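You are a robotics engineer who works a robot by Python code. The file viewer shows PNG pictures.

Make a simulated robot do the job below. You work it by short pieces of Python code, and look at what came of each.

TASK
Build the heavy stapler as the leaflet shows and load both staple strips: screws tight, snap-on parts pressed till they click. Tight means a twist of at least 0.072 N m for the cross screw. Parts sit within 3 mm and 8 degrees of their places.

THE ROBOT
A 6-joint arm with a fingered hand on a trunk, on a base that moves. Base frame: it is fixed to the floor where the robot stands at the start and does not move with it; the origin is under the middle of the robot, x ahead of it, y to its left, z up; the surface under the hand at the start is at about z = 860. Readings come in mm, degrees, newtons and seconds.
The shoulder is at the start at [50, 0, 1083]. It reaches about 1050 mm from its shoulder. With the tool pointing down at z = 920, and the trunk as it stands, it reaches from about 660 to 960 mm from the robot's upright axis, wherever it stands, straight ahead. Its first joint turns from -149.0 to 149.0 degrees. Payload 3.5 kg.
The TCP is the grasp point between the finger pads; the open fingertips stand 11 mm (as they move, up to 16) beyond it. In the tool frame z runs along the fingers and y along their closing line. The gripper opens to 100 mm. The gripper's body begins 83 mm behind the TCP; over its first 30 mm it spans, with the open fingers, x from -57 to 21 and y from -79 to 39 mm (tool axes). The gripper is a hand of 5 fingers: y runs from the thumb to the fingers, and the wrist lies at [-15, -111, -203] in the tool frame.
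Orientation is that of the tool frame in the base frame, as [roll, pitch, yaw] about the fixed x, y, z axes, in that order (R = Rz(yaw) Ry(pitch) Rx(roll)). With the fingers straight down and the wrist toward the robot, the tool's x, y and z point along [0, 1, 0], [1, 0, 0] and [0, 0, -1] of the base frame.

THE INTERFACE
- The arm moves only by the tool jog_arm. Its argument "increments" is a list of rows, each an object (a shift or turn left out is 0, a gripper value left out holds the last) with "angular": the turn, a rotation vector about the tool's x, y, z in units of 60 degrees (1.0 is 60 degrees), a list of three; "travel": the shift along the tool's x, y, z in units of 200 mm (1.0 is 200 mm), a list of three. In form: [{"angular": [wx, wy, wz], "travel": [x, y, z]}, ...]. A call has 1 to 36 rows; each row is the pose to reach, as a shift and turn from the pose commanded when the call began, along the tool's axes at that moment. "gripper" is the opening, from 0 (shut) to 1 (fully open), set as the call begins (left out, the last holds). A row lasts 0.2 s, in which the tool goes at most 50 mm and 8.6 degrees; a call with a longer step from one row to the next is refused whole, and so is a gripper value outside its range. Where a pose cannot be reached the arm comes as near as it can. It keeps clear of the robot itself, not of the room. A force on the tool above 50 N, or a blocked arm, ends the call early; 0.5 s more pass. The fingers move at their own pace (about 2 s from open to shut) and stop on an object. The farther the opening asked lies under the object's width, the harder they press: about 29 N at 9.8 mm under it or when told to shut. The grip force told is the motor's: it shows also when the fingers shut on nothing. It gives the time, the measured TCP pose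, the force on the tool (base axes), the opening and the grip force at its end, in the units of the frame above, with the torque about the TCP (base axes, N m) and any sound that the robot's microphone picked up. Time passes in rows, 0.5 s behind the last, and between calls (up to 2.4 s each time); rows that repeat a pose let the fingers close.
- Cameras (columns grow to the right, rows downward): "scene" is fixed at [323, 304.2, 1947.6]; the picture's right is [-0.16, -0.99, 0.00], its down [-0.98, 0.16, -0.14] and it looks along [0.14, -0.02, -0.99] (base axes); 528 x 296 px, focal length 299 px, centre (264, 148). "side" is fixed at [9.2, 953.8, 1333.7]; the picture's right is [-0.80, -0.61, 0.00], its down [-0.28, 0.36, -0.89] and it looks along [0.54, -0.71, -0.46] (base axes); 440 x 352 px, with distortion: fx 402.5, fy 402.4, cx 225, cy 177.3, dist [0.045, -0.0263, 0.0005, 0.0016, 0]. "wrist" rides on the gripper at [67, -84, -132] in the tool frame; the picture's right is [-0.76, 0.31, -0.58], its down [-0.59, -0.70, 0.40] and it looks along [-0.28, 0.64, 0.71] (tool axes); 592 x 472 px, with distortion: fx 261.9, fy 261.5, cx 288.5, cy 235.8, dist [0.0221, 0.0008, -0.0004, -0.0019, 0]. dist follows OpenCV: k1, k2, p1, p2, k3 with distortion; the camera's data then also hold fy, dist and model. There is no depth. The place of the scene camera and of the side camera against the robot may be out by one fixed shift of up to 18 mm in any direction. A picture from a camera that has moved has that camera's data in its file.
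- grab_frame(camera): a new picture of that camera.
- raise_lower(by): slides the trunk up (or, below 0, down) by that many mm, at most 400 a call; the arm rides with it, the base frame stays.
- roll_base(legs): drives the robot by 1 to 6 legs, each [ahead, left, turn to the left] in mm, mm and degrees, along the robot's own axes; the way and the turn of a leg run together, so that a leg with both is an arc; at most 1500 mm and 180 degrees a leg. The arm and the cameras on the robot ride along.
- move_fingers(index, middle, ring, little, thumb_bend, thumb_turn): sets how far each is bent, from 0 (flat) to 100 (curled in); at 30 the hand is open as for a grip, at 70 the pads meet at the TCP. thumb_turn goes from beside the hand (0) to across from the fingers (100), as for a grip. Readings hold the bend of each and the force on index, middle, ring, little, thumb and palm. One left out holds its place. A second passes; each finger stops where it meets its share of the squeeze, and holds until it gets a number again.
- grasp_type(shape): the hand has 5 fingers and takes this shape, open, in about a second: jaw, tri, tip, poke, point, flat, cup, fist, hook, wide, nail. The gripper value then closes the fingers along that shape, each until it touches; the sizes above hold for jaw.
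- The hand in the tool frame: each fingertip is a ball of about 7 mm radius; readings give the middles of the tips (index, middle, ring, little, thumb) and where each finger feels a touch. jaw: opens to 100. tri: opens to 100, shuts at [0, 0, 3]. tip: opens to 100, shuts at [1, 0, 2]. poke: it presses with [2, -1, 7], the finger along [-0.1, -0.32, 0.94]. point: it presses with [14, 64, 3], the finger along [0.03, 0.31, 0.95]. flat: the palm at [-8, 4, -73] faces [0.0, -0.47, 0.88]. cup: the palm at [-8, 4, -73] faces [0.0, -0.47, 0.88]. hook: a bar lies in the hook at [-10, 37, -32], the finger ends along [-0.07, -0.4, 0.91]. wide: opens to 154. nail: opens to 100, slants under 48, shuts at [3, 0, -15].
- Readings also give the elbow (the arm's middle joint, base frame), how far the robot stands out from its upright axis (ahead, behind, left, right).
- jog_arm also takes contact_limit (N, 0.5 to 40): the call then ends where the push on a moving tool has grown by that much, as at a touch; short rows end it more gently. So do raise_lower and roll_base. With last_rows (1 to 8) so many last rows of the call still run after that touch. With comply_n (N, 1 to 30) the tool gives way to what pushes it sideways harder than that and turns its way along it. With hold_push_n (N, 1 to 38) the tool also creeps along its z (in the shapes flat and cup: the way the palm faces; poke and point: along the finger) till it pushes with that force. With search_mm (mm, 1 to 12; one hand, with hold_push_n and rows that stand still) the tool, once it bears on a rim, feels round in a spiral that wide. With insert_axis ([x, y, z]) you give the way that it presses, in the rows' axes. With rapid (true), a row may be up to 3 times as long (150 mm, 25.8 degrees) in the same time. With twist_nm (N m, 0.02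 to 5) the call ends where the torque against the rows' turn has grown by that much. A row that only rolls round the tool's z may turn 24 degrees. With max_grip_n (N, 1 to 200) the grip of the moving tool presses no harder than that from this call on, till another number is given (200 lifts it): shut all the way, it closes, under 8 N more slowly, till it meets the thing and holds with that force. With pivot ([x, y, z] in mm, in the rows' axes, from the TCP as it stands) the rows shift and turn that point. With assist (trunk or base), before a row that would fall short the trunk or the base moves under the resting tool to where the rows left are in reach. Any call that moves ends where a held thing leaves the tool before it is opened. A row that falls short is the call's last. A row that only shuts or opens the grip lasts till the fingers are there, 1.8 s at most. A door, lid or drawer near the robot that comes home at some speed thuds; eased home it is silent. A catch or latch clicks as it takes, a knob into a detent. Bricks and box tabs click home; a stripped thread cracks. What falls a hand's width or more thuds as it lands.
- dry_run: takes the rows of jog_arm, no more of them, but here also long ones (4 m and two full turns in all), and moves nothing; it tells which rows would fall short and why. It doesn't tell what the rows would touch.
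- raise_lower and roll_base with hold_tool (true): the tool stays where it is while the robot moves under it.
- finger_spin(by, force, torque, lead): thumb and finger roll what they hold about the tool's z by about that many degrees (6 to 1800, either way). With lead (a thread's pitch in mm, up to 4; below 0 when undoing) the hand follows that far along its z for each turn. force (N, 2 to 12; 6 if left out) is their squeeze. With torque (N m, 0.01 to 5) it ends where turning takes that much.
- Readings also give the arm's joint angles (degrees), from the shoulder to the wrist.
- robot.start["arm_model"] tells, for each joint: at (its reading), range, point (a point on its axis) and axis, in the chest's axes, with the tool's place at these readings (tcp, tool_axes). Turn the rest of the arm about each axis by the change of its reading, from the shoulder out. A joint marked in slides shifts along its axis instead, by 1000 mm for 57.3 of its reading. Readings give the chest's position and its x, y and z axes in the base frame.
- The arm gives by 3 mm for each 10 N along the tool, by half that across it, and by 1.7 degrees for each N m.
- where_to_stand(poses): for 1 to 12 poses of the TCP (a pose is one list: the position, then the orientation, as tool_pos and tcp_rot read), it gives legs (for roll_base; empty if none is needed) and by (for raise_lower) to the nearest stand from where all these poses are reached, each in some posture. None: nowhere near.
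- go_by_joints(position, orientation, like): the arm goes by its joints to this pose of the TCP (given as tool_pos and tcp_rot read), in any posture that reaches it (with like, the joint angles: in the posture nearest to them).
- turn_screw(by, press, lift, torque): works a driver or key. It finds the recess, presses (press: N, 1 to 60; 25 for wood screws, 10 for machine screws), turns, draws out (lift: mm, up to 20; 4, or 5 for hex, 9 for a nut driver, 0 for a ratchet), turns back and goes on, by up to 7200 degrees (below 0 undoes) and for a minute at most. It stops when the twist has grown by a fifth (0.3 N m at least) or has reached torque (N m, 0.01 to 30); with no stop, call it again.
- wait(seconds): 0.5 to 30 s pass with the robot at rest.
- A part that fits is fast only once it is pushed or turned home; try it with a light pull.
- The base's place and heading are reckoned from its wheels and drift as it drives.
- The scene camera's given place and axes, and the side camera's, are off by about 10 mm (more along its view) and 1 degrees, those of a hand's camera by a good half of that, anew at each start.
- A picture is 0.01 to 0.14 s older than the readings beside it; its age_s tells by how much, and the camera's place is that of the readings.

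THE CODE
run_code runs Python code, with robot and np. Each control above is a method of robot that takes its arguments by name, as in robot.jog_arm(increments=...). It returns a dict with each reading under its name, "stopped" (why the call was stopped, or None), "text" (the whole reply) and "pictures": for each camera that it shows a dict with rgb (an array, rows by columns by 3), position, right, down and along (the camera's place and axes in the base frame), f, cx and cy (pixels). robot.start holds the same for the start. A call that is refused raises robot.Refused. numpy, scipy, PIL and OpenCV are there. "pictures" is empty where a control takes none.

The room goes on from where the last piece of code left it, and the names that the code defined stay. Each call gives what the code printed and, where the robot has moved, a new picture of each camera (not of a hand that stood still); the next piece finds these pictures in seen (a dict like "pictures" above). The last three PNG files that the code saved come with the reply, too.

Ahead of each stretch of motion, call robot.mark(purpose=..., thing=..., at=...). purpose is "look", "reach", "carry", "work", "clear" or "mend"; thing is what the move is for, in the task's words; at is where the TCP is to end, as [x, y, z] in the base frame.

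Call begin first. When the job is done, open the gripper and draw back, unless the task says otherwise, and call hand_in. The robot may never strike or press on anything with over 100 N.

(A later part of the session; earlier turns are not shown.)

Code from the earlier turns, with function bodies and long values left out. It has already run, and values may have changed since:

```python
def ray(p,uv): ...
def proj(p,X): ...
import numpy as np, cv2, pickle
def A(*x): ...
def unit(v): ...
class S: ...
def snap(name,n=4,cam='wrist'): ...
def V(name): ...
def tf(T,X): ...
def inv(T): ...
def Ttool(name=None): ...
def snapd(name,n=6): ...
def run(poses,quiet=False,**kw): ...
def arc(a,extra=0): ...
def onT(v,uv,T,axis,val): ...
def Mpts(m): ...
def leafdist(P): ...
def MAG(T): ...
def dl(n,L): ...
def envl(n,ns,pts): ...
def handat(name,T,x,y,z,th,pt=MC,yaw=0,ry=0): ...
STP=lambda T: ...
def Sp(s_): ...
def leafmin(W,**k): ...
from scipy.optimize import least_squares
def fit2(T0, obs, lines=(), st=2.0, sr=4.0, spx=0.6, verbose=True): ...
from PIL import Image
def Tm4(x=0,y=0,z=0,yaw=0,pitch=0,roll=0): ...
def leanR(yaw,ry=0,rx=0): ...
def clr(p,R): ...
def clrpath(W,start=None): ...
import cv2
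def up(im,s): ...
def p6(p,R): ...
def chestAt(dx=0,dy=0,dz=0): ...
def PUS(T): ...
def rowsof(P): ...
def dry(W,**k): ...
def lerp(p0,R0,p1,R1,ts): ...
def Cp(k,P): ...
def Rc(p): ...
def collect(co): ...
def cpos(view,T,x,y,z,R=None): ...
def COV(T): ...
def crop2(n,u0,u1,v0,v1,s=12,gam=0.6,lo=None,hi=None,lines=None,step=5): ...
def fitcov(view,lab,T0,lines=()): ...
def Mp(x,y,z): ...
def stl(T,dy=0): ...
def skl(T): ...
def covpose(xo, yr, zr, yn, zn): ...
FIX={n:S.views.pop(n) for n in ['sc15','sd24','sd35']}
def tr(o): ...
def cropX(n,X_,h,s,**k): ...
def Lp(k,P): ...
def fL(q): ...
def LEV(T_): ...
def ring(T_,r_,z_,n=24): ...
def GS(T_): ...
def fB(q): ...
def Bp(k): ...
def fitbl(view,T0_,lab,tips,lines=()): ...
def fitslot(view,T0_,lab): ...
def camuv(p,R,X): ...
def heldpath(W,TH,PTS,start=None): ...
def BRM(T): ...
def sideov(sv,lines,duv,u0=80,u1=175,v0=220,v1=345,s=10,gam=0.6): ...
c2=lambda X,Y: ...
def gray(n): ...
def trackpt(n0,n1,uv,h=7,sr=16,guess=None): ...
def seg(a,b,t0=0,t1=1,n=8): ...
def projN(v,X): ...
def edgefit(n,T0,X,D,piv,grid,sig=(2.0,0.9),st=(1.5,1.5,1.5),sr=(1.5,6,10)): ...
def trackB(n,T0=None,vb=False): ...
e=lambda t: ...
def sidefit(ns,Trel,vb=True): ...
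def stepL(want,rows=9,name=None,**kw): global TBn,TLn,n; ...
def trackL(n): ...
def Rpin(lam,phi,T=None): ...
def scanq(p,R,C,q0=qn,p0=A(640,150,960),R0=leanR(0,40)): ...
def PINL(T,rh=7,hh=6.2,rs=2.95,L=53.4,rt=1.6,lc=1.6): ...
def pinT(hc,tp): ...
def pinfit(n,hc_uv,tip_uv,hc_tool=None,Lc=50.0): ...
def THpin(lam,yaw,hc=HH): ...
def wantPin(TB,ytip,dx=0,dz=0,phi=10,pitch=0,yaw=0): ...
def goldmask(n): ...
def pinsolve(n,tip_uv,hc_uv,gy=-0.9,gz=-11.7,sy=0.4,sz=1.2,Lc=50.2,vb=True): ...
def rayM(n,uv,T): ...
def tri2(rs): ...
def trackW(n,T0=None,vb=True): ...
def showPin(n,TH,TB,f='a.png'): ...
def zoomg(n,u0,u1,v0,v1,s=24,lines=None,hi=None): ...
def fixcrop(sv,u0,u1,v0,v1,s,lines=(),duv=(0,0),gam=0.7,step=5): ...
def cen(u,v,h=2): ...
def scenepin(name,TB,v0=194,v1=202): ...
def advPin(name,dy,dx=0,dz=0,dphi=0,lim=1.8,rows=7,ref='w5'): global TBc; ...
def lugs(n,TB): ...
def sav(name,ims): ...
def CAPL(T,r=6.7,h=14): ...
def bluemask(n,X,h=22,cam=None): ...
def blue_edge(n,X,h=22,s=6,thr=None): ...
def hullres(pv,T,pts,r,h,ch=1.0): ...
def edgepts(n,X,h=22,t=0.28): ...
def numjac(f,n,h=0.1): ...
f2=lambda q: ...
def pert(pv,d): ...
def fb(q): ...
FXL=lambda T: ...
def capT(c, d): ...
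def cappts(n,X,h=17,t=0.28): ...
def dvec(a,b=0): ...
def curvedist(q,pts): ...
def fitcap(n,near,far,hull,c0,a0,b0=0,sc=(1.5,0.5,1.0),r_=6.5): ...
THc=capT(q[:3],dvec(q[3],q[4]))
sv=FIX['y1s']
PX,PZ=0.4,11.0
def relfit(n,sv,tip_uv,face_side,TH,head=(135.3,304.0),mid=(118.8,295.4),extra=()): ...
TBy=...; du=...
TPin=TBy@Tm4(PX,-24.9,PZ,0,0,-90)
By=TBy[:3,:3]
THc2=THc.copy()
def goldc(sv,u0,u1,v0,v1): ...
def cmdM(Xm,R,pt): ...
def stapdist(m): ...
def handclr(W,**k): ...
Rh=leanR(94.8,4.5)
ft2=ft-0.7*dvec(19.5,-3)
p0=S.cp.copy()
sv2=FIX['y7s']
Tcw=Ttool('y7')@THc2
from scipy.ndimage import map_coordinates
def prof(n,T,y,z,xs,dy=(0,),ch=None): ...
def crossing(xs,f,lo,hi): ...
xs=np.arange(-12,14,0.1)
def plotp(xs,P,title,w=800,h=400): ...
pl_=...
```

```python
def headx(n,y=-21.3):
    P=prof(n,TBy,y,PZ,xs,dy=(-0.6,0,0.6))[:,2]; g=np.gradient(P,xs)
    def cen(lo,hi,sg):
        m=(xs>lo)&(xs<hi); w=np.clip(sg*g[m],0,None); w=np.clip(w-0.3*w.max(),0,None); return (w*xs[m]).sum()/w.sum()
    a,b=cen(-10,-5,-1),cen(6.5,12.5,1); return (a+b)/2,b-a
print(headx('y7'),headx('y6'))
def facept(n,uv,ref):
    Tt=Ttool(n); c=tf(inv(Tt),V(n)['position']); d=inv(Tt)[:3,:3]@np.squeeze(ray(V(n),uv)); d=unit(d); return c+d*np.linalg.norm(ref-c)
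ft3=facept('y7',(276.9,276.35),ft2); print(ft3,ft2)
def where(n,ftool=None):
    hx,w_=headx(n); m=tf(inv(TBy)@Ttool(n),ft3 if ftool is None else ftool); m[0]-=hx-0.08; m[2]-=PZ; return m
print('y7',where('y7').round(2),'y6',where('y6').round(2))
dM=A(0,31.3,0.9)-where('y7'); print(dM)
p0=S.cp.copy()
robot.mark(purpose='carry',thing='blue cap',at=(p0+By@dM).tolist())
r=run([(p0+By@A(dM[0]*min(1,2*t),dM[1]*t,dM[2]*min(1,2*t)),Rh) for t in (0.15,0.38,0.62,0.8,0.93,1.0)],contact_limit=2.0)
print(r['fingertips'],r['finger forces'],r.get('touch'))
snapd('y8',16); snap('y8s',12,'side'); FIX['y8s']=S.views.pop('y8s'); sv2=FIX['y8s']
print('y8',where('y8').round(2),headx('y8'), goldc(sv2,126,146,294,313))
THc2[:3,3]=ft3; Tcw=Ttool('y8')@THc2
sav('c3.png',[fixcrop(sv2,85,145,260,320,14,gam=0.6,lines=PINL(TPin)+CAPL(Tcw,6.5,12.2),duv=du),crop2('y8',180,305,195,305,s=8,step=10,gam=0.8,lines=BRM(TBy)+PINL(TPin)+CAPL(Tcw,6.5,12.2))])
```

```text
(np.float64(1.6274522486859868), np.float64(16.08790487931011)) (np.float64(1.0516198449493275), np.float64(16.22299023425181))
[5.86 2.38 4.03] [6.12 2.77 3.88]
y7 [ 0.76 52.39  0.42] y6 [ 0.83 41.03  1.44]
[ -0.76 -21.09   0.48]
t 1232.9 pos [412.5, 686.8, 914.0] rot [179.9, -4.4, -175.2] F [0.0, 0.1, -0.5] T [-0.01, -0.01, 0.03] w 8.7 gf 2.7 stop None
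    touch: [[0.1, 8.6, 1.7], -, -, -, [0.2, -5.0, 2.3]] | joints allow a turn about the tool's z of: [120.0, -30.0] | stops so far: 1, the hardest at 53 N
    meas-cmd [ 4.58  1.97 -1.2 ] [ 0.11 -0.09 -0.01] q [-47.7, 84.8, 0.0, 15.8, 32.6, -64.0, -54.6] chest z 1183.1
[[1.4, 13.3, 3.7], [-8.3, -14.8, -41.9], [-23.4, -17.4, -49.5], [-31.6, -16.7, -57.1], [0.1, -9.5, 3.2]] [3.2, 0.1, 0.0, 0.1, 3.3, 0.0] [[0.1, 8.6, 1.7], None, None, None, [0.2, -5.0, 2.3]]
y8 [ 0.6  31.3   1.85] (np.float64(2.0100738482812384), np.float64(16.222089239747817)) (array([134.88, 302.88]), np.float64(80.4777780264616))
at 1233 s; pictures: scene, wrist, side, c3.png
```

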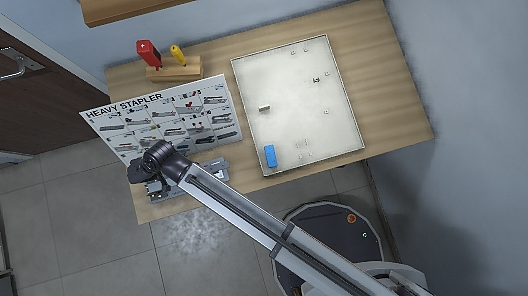

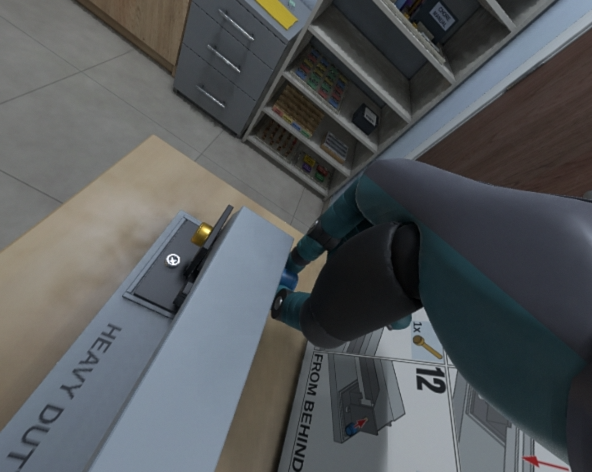

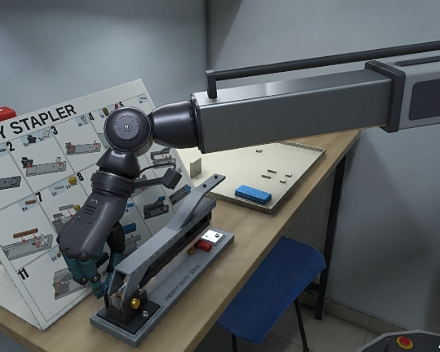

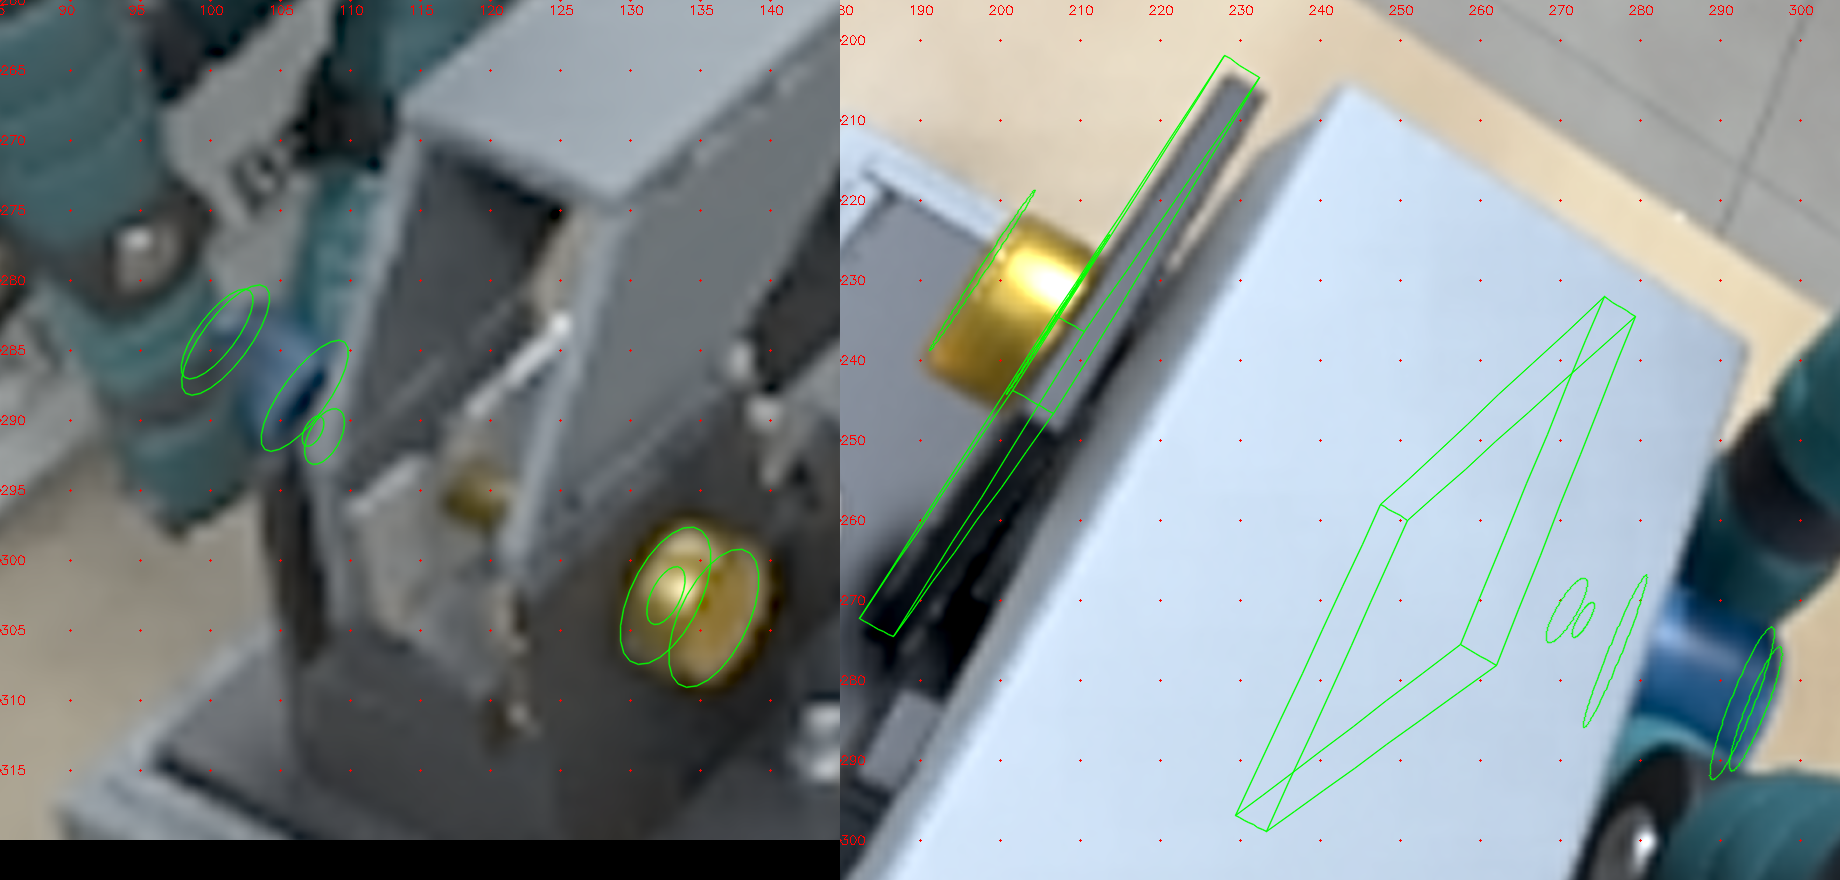

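```python
def trk(a,b,uv,h,guess,sr=3,mask=None):
    A_=a.astype(float); B_=b.astype(float); yy,xx=np.mgrid[-h[1]:h[1]+0.01:0.5,-h[0]:h[0]+0.01:0.5]
    def smp(I,c): return np.concatenate([map_coordinates(I[...,k],[c[1]+yy.ravel(),c[0]+xx.ravel()],order=1) for k in range(3)])
    P=np.sqrt(smp(A_,uv)); P=(P-P.mean())/P.std()
    def cost(c): Q=np.sqrt(smp(B_,c)); return 1-np.mean(P*(Q-Q.mean())/Q.std())
    best=min(((cost(np.array(guess)+A(i,j)),i,j) for i in np.arange(-sr,sr+.1,1) for j in np.arange(-sr,sr+.1,1)))
    from scipy.optimize import minimize
    s_=minimize(cost,np.array(guess)+A(best[1],best[2]),method='Nelder-Mead',options=dict(xatol=0.01,fatol=1e-6,initial_simplex=np.array(guess)+A(best[1],best[2])+np.array([(0,0),(.5,0),(0,.5)])))
    return s_.x,1-s_.fun
def sidemove(n0,n1,tp=(3,25,-12),h=(5,6)):
    X0,X1=tf(Ttool(n0),A(*tp)),tf(Ttool(n1),A(*tp)); u0=proj(sv,X0)+du; u1=proj(sv,X1)+du
    c,sc=trk(FIX[n0+'s']['f32'],FIX[n1+'s']['f32'],u0,h,u1); return (c-u1).round(2),round(sc,3)
for n0,n1 in (('y6','y7'),('y6','y8'),('y1','y2'),('y2','y3')):
    print(n0,n1,sidemove(n0,n1),sidemove(n0,n1,(0,30,-35),(6,6)),sidemove(n0,n1,(0,16,0),(3,3)))
for n in ('y2s','y3s','y6s','y8s'):
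    print(n,[ (trk(FIX['y1s']['f32'],FIX[n]['f32'],A(*u),(4,4),A(*u),sr=1)[0]-A(*u)).round(2) for u in ((129,274),(134,332),(97,314),(144.5,313))])
J=np.array([proj(sv,tf(TBy,A(0,30,11)+d))-proj(sv,tf(TBy,A(0,30,11))) for d in np.eye(3)]).T; print(J)
sav('c3.png',[fixcrop(FIX[n+'s'],u0,u0+26,v0,v0+30,22,gam=0.6,lines=CAPL(Ttool(n)@T_,6.6,12.2)[:1],duv=du) for n,u0,v0,T_ in (('y1',88,262,THc),('y6',88,270,THc2),('y7',82,270,THc2))])
```

```text
y6 y7 (array([2.01, 4.18]), np.float64(0.864)) (array([-0.14, -0.66]), np.float64(0.934)) (array([-0.47, -0.38]), np.float64(0.935))
y6 y8 (array([-1.28, -1.05]), np.float64(0.77)) (array([-0.94,  0.05]), np.float64(0.967)) (array([-1.1 ,  0.31]), np.float64(0.89))
y1 y2 (array([-0.24, -0.09]), np.float64(0.743)) (array([-0.39,  0.49]), np.float64(0.988)) (array([-0.31,  0.4 ]), np.float64(0.922))
y2 y3 (array([ 0.31, -0.26]), np.float64(0.672)) (array([-0.34, -0.16]), np.float64(0.984)) (array([-0.26, -0.01]), np.float64(0.899))
y2s [array([0.07, 0.02]), array([-0.02, -0.  ]), array([ 0.02, -0.  ]), array([0.09, 0.03])]
y3s [array([0.05, 0.14]), array([-0.04,  0.03]), array([0.01, 0.03]), array([0.16, 0.07])]
y6s [array([0.17, 0.03]), array([-0.02,  0.  ]), array([0., 0.]), array([0.12, 0.03])]
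y8s [array([0.2 , 0.02]), array([-0.03, -0.  ]), array([ 0.03, -0.  ]), array([0.13, 0.03])]
[[ 0.48 -0.51 -0.08]
 [-0.43 -0.24 -0.52]]
at 1233 s; pictures: c3.png
```

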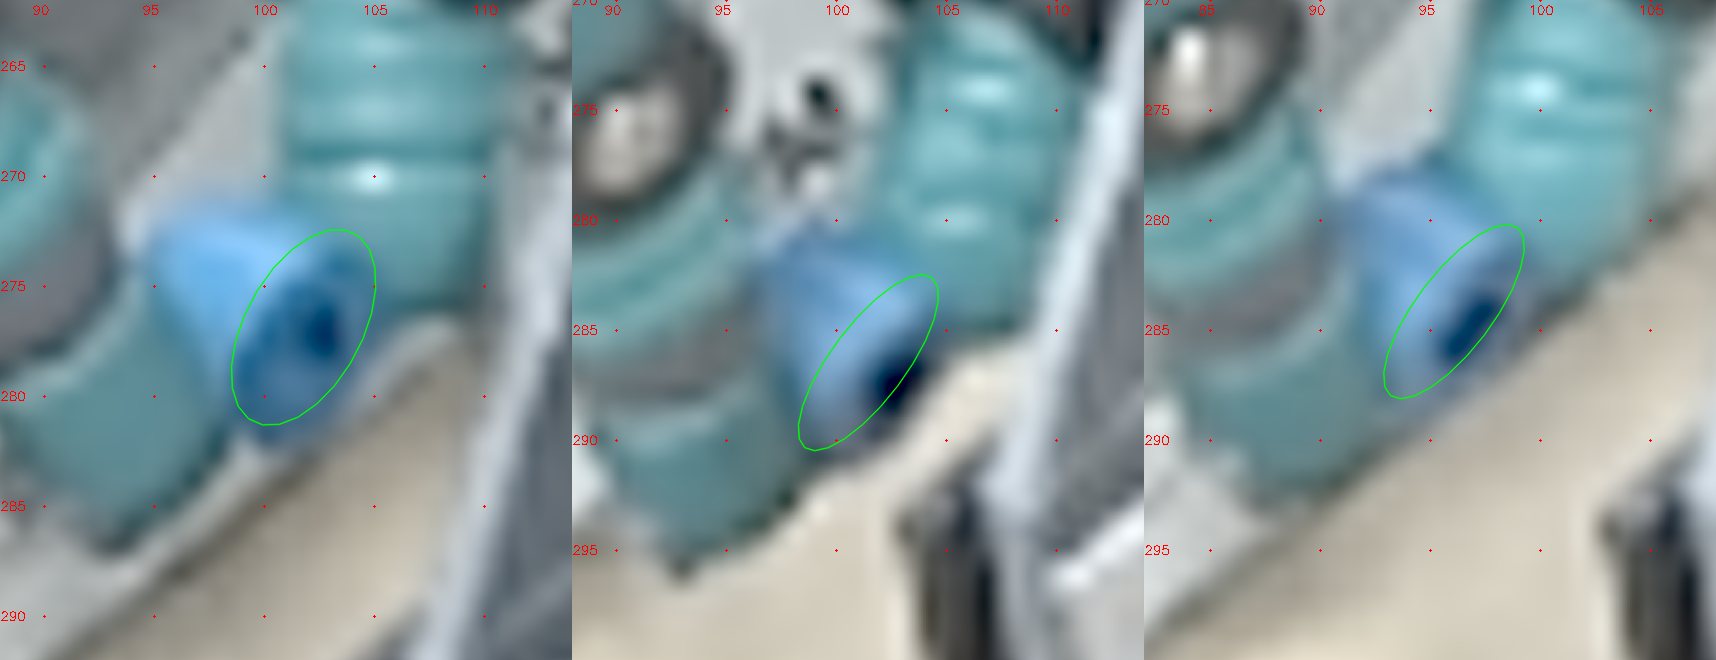

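```python
def darkline(im,p0,p1,n=24,hw=2.5):
    g=im.astype(float).mean(2); p0,p1=np.array(p0,float),np.array(p1,float); d=unit(p1-p0); nn=A(-d[1],d[0]); ts=np.arange(-hw,hw+.01,0.1); out=[]
    for t in np.linspace(0,1,n):
        c=p0+(p1-p0)*t; f=map_coordinates(g,[c[1]+ts*nn[1],c[0]+ts*nn[0]],order=3); gr=np.abs(np.gradient(f)); w=np.clip(gr-0.6*gr.max(),0,None); out.append(c+nn*(w*ts).sum()/w.sum())
    return np.array(out)
s8=FIX['y8s']
for (a,b,z) in (((98,316),(132,333),-21),((91,319.5),(130,339.5),-24)):
    P=darkline(s8['f32'],a,b); M_=np.array([onT(sv,p-du,TBy,'z',z) for p in P]); k=np.polyfit(M_[:,1],M_[:,0],1); print('side edge dx/dy deg',np.degrees(k[0]).round(2),k[1].round(1),np.std(M_[:,0]-np.polyval(k,M_[:,1])).round(2))
# same kind of edge in the wrist view: the lever's rear top edge and the flange's rear edge
for n,a,b,z in (('y7',(207,179),(254,209.3),58),('y8',(247,207.3),(290,236),58)):
    P=darkline(S.views[n]['f32'][...,2:3]*2-S.views[n]['f32'][...,0:1],a,b); M_=np.array([onT(n,p,TBy,'z',z) for p in P]); k=np.polyfit(M_[:,1],M_[:,0],1); print(n,'lever rear edge',np.degrees(k[0]).round(2),k[1].round(1))
print('flange corners y7',onT('y7',(158.3,201.3),TBy,'z',-19).round(2),onT('y7',(249,254),TBy,'z',-19).round(2))
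sav('c3.png',[fixcrop(s8,85,165,260,345,11,gam=0.6,lines=[tf(TBy,np.array([(-26,-37,-21),(-26,37,-21)]))]+BRM(TBy),duv=du)])
```

```text
side edge dx/dy deg 0.03 -21.6 0.16
side edge dx/dy deg 0.07 -27.7 0.26
y7 lever rear edge -0.04 6.4
y8 lever rear edge 0.36 6.6
flange corners y7 [-20.72 -36.25 -19.  ] [-21.03  36.21 -19.  ]
at 1233 s; pictures: c3.png
```

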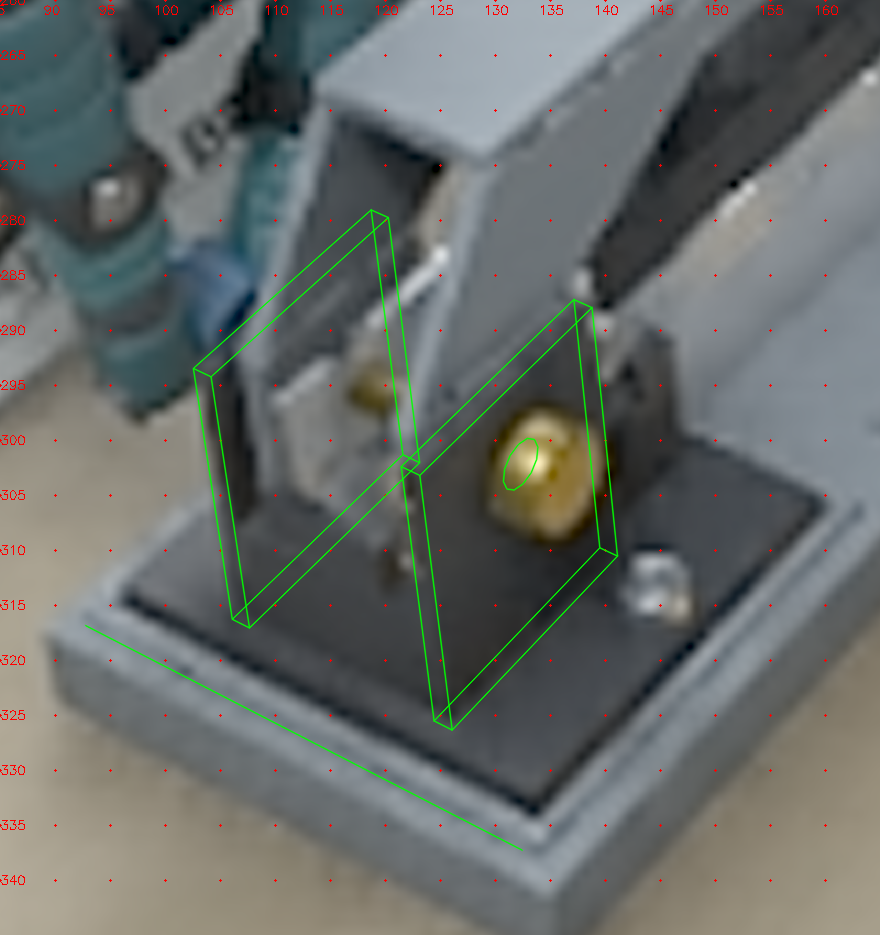

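```python
du2=A(134.88,302.87)-proj(sv,tf(TBy,A(PX,-21.6,PZ))); print(du2,du)
print('mid check',proj(sv,tf(TBy,A(PX,8.5,PZ)))+du2,goldc(s8,114,122,291,299))
def solve(n,face_side,yw=0.0):
    m=tf(inv(TBy)@Ttool(n),ft3); hx,_=headx(n); cam=tf(inv(TBy),V(n)['position']); k=(cam[0]-hx)/(cam[2]-PZ)
    lat=(m[0]-k*(m[2]-PZ))-(hx-0.08)      # offset across the wrist ray, in x at the pin's height
    def f(d):
        r=list((proj(sv,tf(TBy,A(PX+d[0],d[1],PZ+d[2])))+du2-np.array(face_side))/0.25)
        return np.r_[r,(d[0]-k*d[2]-lat)/0.15,(d[1]-(m[1]+yw))/0.5]
    s_=least_squares(f,A(0,m[1],0)); print(n,'lat',round(lat,2),'face rel. pin',s_.x.round(2),'res',s_.fun.round(1)); return s_.x
solve('y6',(102.2,287.5),-0.6); solve('y7',(96.8,284.9),-0.4)
f8=proj(sv,tf(Ttool('y8'),ft3))+du+A(-0.15,1.1); print(f8); solve('y8',f8,-0.6)
```

```text
[-11.22  -4.26] [-11.95  -3.88]
mid check [118.53 295.25] (array([119.24, 295.29]), np.float64(6.250000111262003))
y6 lat -0.05 face rel. pin [ 0.07 40.19  0.18] res [-0.4 -0.1  0.1 -0.5]
y7 lat 0.5 face rel. pin [ 0.44 51.53 -0.15] res [-0.8 -0.2  0.2 -0.9]
[106.61 289.33]
y8 lat -0.53 face rel. pin [-0.02 30.95  0.85] res [ 0.4  0.1 -0.1  0.5]
at 1233 s; pictures: none, as the robot has not moved
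```

```python
p0=S.cp.copy()
robot.mark(purpose='work',thing='blue cap',at=(p0+By@A(0,-4.6,-1.4)).tolist())
r=run([(p0+By@A(0,-a,-b),Rh) for a,b in ((1.5,0),(2.8,0),(3.7,0),(4.1,0.2),(4.3,0.6),(4.5,1.0),(4.6,1.4),(4.6,1.4),(4.6,1.4))])
print(r['fingertips'],r['finger forces'],r.get('touch'))
snapd('y9',16); snap('y9s',12,'side'); FIX['y9s']=S.views.pop('y9s'); sv2=FIX['y9s']
print('y9',where('y9').round(2),headx('y9'), goldc(sv2,126,146,294,313), sidemove('y8','y9',(0,30,-35),(6,6)),sidemove('y8','y9',(0,16,0),(3,3)))
print('cap end',trk(S.views['y8']['f32'],S.views['y9']['f32'],A(294,280),(3,5),A(294,280),sr=2))
Tcw=Ttool('y9')@THc2
sav('c3.png',[fixcrop(sv2,85,145,260,320,14,gam=0.6,lines=PINL(TPin)+CAPL(Tcw,6.5,12.2),duv=du2),crop2('y9',180,305,195,305,s=8,step=10,gam=0.8,lines=CAPL(Tcw,6.5,12.2))])
```

```text
t 1234.8 pos [407.2, 687.0, 913.0] rot [179.9, -4.4, -175.2] F [0.3, 0.0, 0.6] T [0.0, 0.01, 0.01] w 8.7 gf 2.9 stop None
    mean force: [-0.08, -0.17, 0.09] | touch: [[0.4, 8.9, 2.0], -, -, -, [-0.1, -3.9, 2.6]] | joints allow a turn about the tool's z of: [130.0, -30.0] | stops so far: 1, the hardest at 53 N
    meas-cmd [ 3.83  2.78 -0.8 ] [ 0.11 -0.09 -0.01] q [-47.9, 84.7, 0.0, 15.6, 32.6, -63.8, -54.5] chest z 1183.1
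[[1.4, 13.3, 3.7], [-8.3, -14.8, -41.9], [-23.4, -17.4, -49.5], [-31.6, -16.7, -57.1], [0.1, -9.5, 3.2]] [3.4, 0.0, 0.0, 0.0, 3.2, 0.0] [[0.4, 8.9, 2.0], None, None, None, [-0.1, -3.9, 2.6]]
y9 [ 0.98 26.14  1.02] (np.float64(0.6383284804681026), np.float64(16.26494134152623)) (array([134.85, 302.85]), np.float64(75.53055502350132)) (array([ 0.23, -0.12]), np.float64(0.904)) (array([ 0.5 , -0.23]), np.float64(0.95))
cap end (array([294.21, 280.97]), np.float64(0.9061232862816377))
at 1235 s; pictures: scene, wrist, side, c3.png
```

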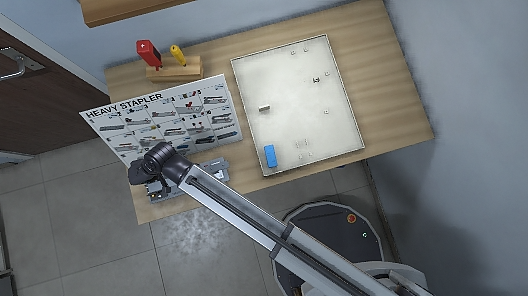

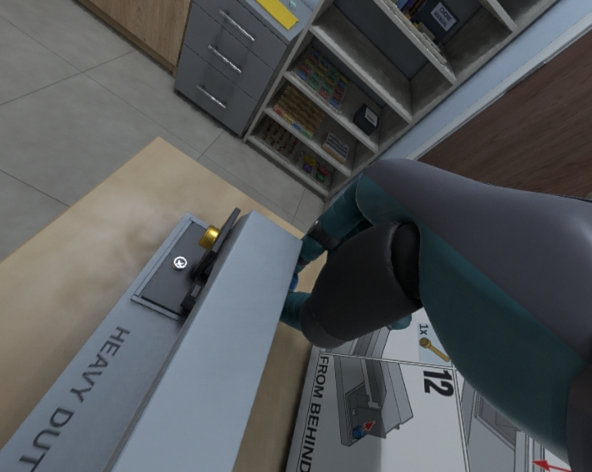

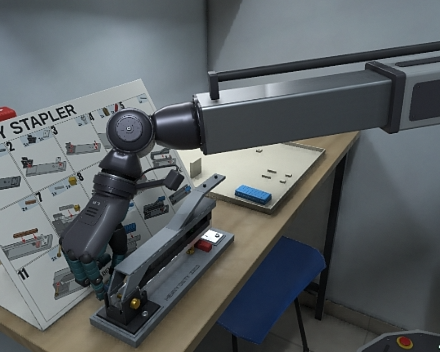

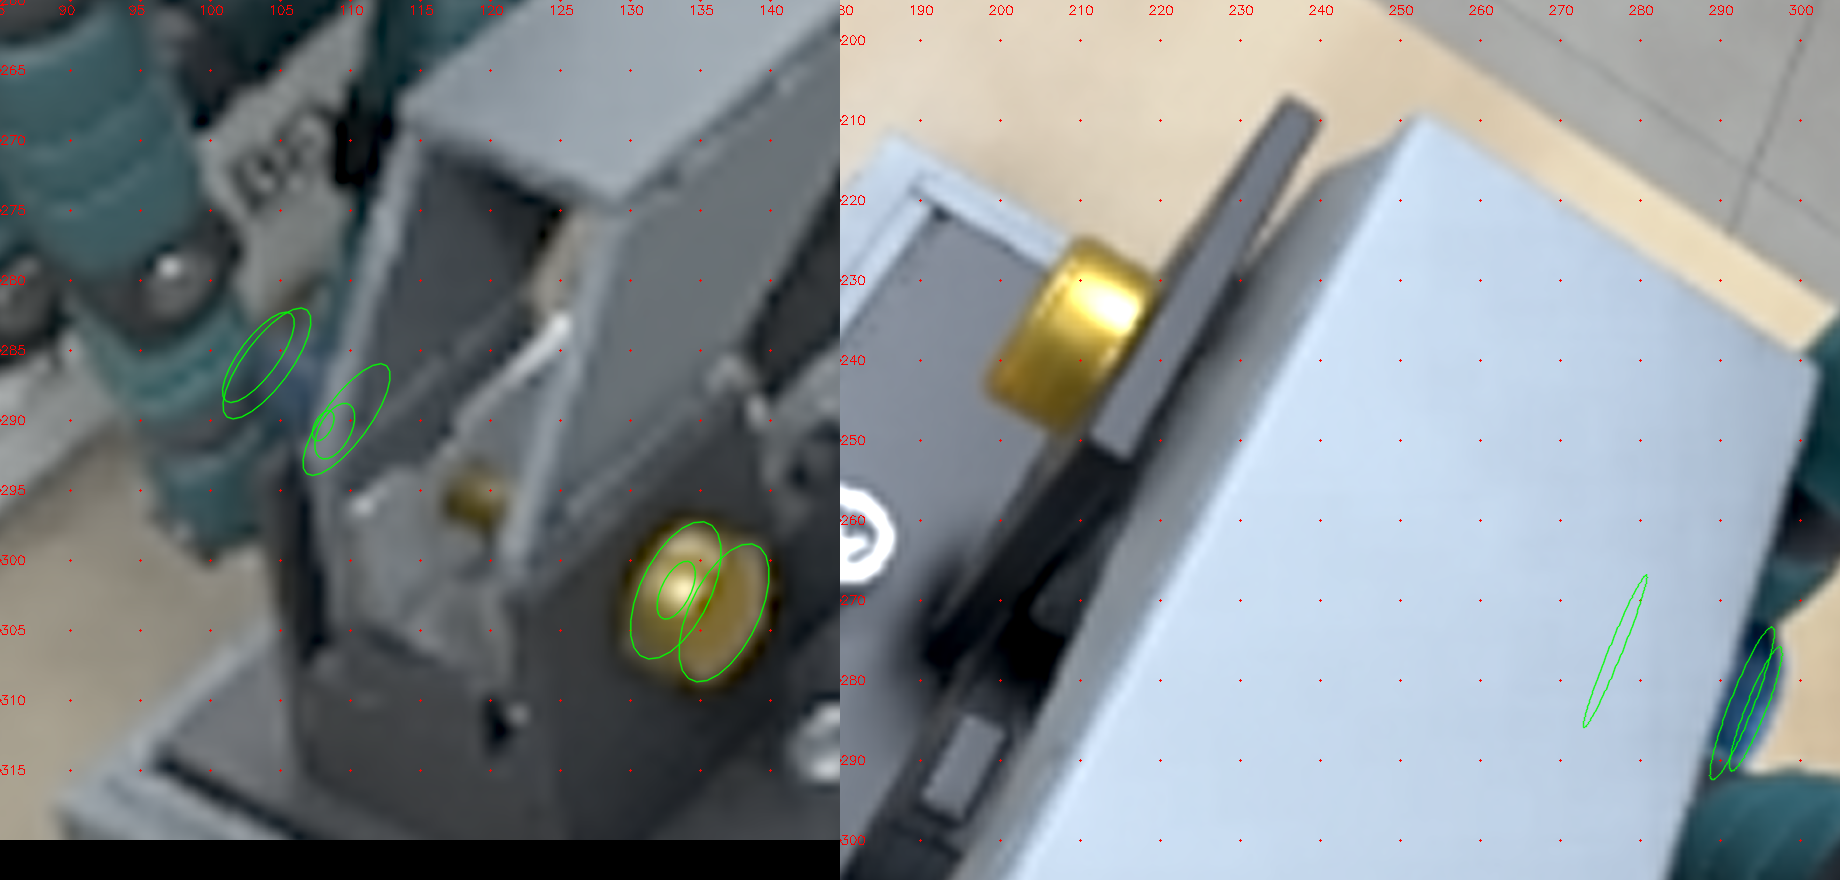

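```python
f9=proj(sv,tf(Ttool('y9'),ft3))+du+A(0.2,0.93); solve('y9',f9,-0.3)
def heady(n):
    ys=np.arange(-30,-20,0.1); pv=V(n); im=S.views[n]['f32'].astype(float); hx=headx(n)[0]; out=0
    for dx in (1,2,3,4):
        uv=proj(pv,tf(TBy,np.array([(hx+dx,y,PZ) for y in ys]))); out=out+map_coordinates(im[...,2],[uv[:,1],uv[:,0]],order=3)
    g=np.clip(-np.gradient(out),0,None); w=np.clip(g-0.4*g.max(),0,None); return (w*ys).sum()/w.sum()
print([(n,round(heady(n),2)) for n in ('y6','y7','y8','y9')])
sav('c3.png',[crop2(n,280,310,262,297,s=22,step=5,gam=0.7) for n in ('y8','y9')])
```

```text
y9 lat 0.35 face rel. pin [-0.03 26.1  -0.6 ] res [ 0.5  0.1 -0.1  0.5]
[('y6', np.float64(-25.1)), ('y7', np.float64(-28.97)), ('y8', np.float64(-25.25)), ('y9', np.float64(-25.99))]
at 1235 s; pictures: c3.png
```

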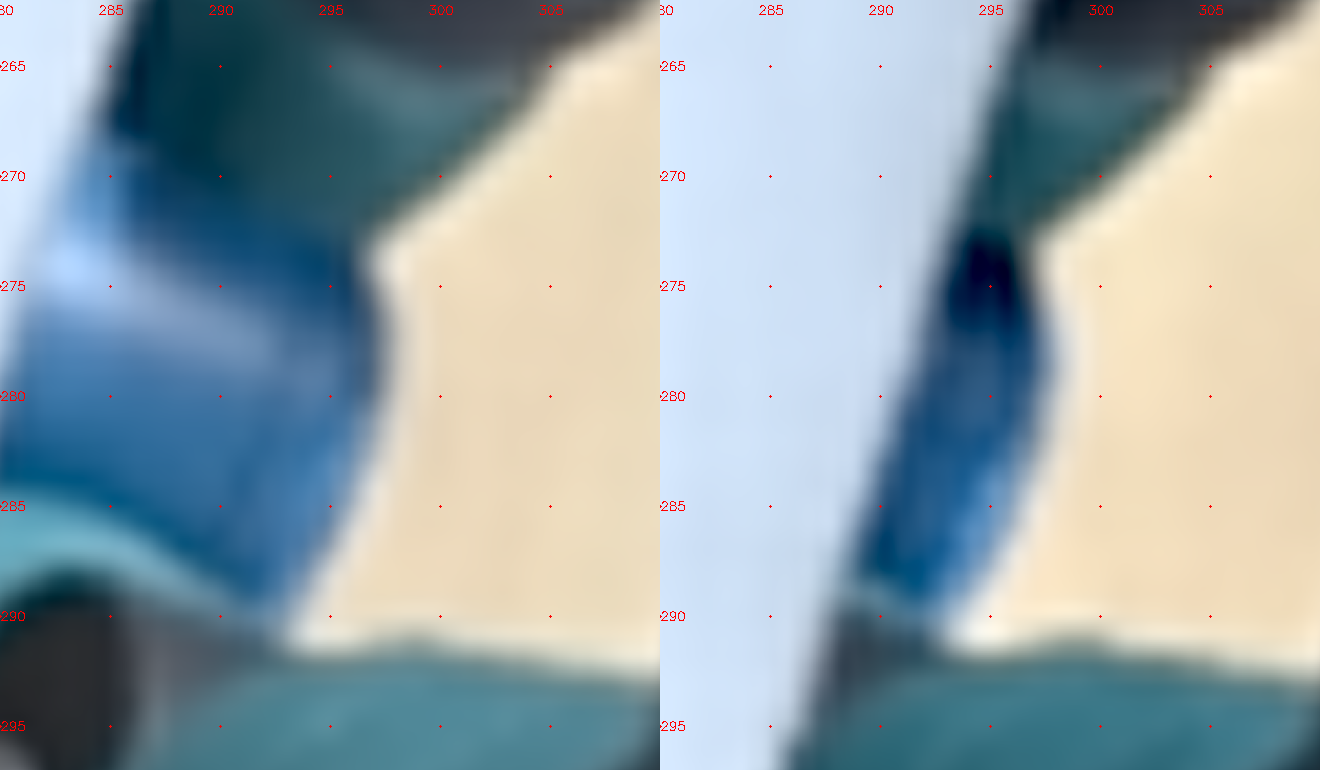

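```python
F0=S.cp+Rh@ft3
steps=((6,0.7),(8,1.3),(10,1.9),(12,2.3),(14,2.6),(14,2.6),(14,2.6))
poses=[(F0+By@A(0.05*(a-4.5),-d,0)-leanR(94.8,a)@ft3,leanR(94.8,a)) for a,d in steps]
robot.mark(purpose='work',thing='blue cap',at=poses[-1][0].tolist())
r=run(poses,contact_limit=3.0)
print(r['fingertips'],r['finger forces'],r.get('touch'))
snapd('y10',16); snap('y10s',12,'side'); FIX['y10s']=S.views.pop('y10s'); sv2=FIX['y10s']
print('y10',where('y10').round(2),headx('y10'), goldc(sv2,126,146,294,313))
Tcw=Ttool('y10')@THc2
sav('c3.png',[fixcrop(sv2,85,145,260,320,14,gam=0.6,lines=PINL(TPin)+CAPL(Tcw,6.5,12.2),duv=du2),crop2('y10',190,305,200,305,s=8,step=10,gam=0.8,lines=BRM(TBy)+PINL(TPin)+CAPL(Tcw,6.5,12.2))])
```

```text
t 1236.5 pos [405.7, 686.4, 911.5] rot [-179.7, -14.3, -175.3] F [0.1, 0.4, 0.6] T [0.01, -0.01, 0.0] w 7.6 gf 2.5 stop None
    mean force: [-0.15, 0.31, 0.69] | touch: [[0.3, 8.6, 3.2], -, -, -, [-0.5, -4.1, 3.7]] | joints allow a turn about the tool's z of: [120.0, -20.0] | stops so far: 1, the hardest at 53 N
    meas-cmd [ 4.34  2.96 -1.23] [-0.31  0.27 -0.03] q [-46.3, 84.3, 0.0, 17.0, 37.8, -70.8, -52.0] chest z 1183.1
[[1.4, 13.3, 3.7], [-8.1, -13.9, -41.0], [-23.4, -17.4, -49.5], [-31.6, -16.7, -57.1], [-1.1, -10.9, 2.9]] [3.3, 0.0, 0.0, 0.0, 3.0, 0.0] [[0.3, 8.6, 3.2], None, None, None, [-0.5, -4.1, 3.7]]
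y10 [ 1.4  23.95  0.61] (np.float64(0.8911355809103618), np.float64(15.954587009664884)) (array([134.76, 303.43]), np.float64(84.50555582245191))
at 1237 s; pictures: scene, wrist, side, c3.png
```

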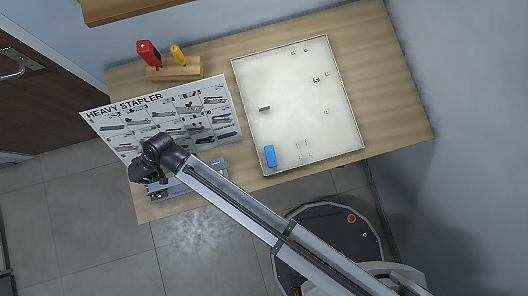

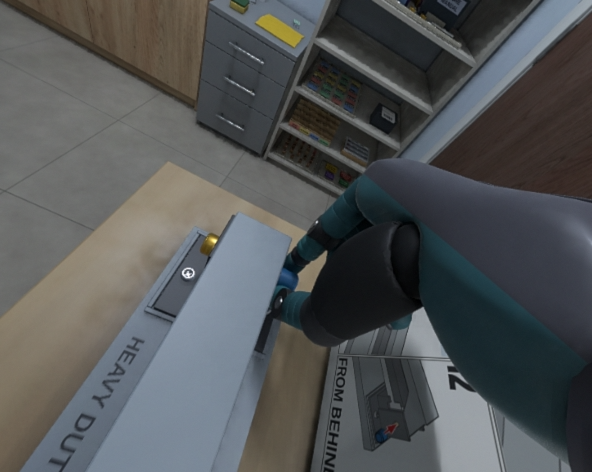

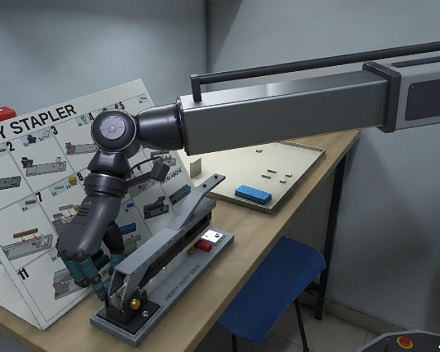

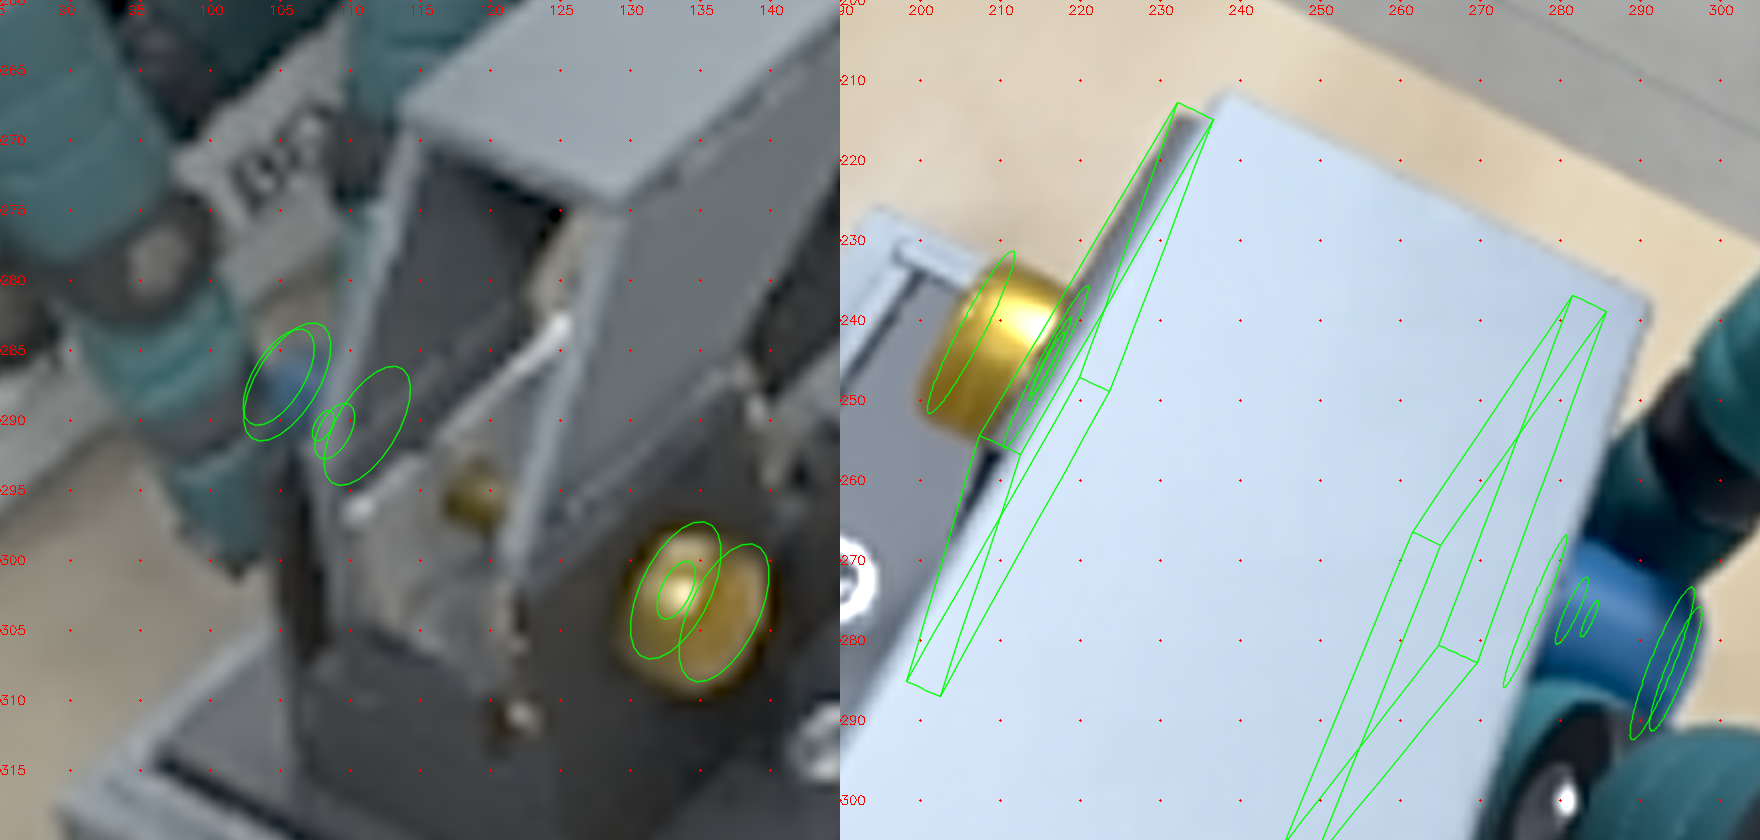

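```python
F0=S.cp+S.cR@ft3
steps=((15,-0.3,0.2,0.1),(16,-0.6,0.7,0.2),(17,-0.7,1.3,0.3),(17,-0.7,1.9,0.3),(17,-0.7,1.9,0.3),(17,-0.7,1.9,0.3),(17,-0.7,1.9,0.3))
poses=[(F0+By@A(dx,-d,dz)-leanR(94.8,a)@ft3,leanR(94.8,a)) for a,dx,d,dz in steps]
robot.mark(purpose='work',thing='blue cap',at=poses[-1][0].tolist())
r=run(poses,contact_limit=3.0)
print(r['fingertips'],r['finger forces'],r.get('touch'))
snapd('y11',16); snap('y11s',12,'side'); FIX['y11s']=S.views.pop('y11s'); sv2=FIX['y11s']
print('y11',where('y11').round(2),headx('y11',-22.5), goldc(sv2,126,146,294,313))
Tcw=Ttool('y11')@THc2
sav('c3.png',[fixcrop(sv2,85,145,260,320,14,gam=0.6,lines=PINL(TPin)+CAPL(Tcw,6.5,12.2),duv=du2),crop2('y11',190,305,200,305,s=8,step=10,gam=0.8,lines=BRM(TBy)+PINL(TPin)+CAPL(Tcw,6.5,12.2))])
```

```text
t 1238.1 pos [404.3, 686.2, 911.1] rot [-179.9, -17.0, -175.3] F [1.2, 0.8, 0.7] T [-0.02, -0.01, 0.0] w 7.5 gf 3.5 stop None
    mean force: [-0.25, 0.17, 0.34] | touch: [[0.1, 10.1, 2.6], -, -, -, [-0.7, -4.6, 2.2]] | joints allow a turn about the tool's z of: [110.0, -10.0] | stops so far: 1, the hardest at 53 N
    meas-cmd [ 4.8   2.32 -1.58] [-0.1  -0.01 -0.07] q [-46.0, 84.0, 0.0, 17.4, 39.4, -72.4, -51.3] chest z 1183.1
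[[1.4, 13.3, 3.7], [-8.1, -13.9, -41.0], [-23.4, -17.4, -49.5], [-31.6, -16.7, -57.1], [-1.1, -10.9, 2.9]] [3.1, 0.0, 0.0, 0.0, 3.1, 0.0] [[0.1, 10.1, 2.6], None, None, None, [-0.7, -4.6, 2.2]]
y11 [ 0.58 22.14  0.35] (np.float64(1.4207324241916433), np.float64(16.02135320835343)) (array([135.29, 303.57]), np.float64(84.53333334252238))
at 1238 s; pictures: scene, wrist, side, c3.png
```

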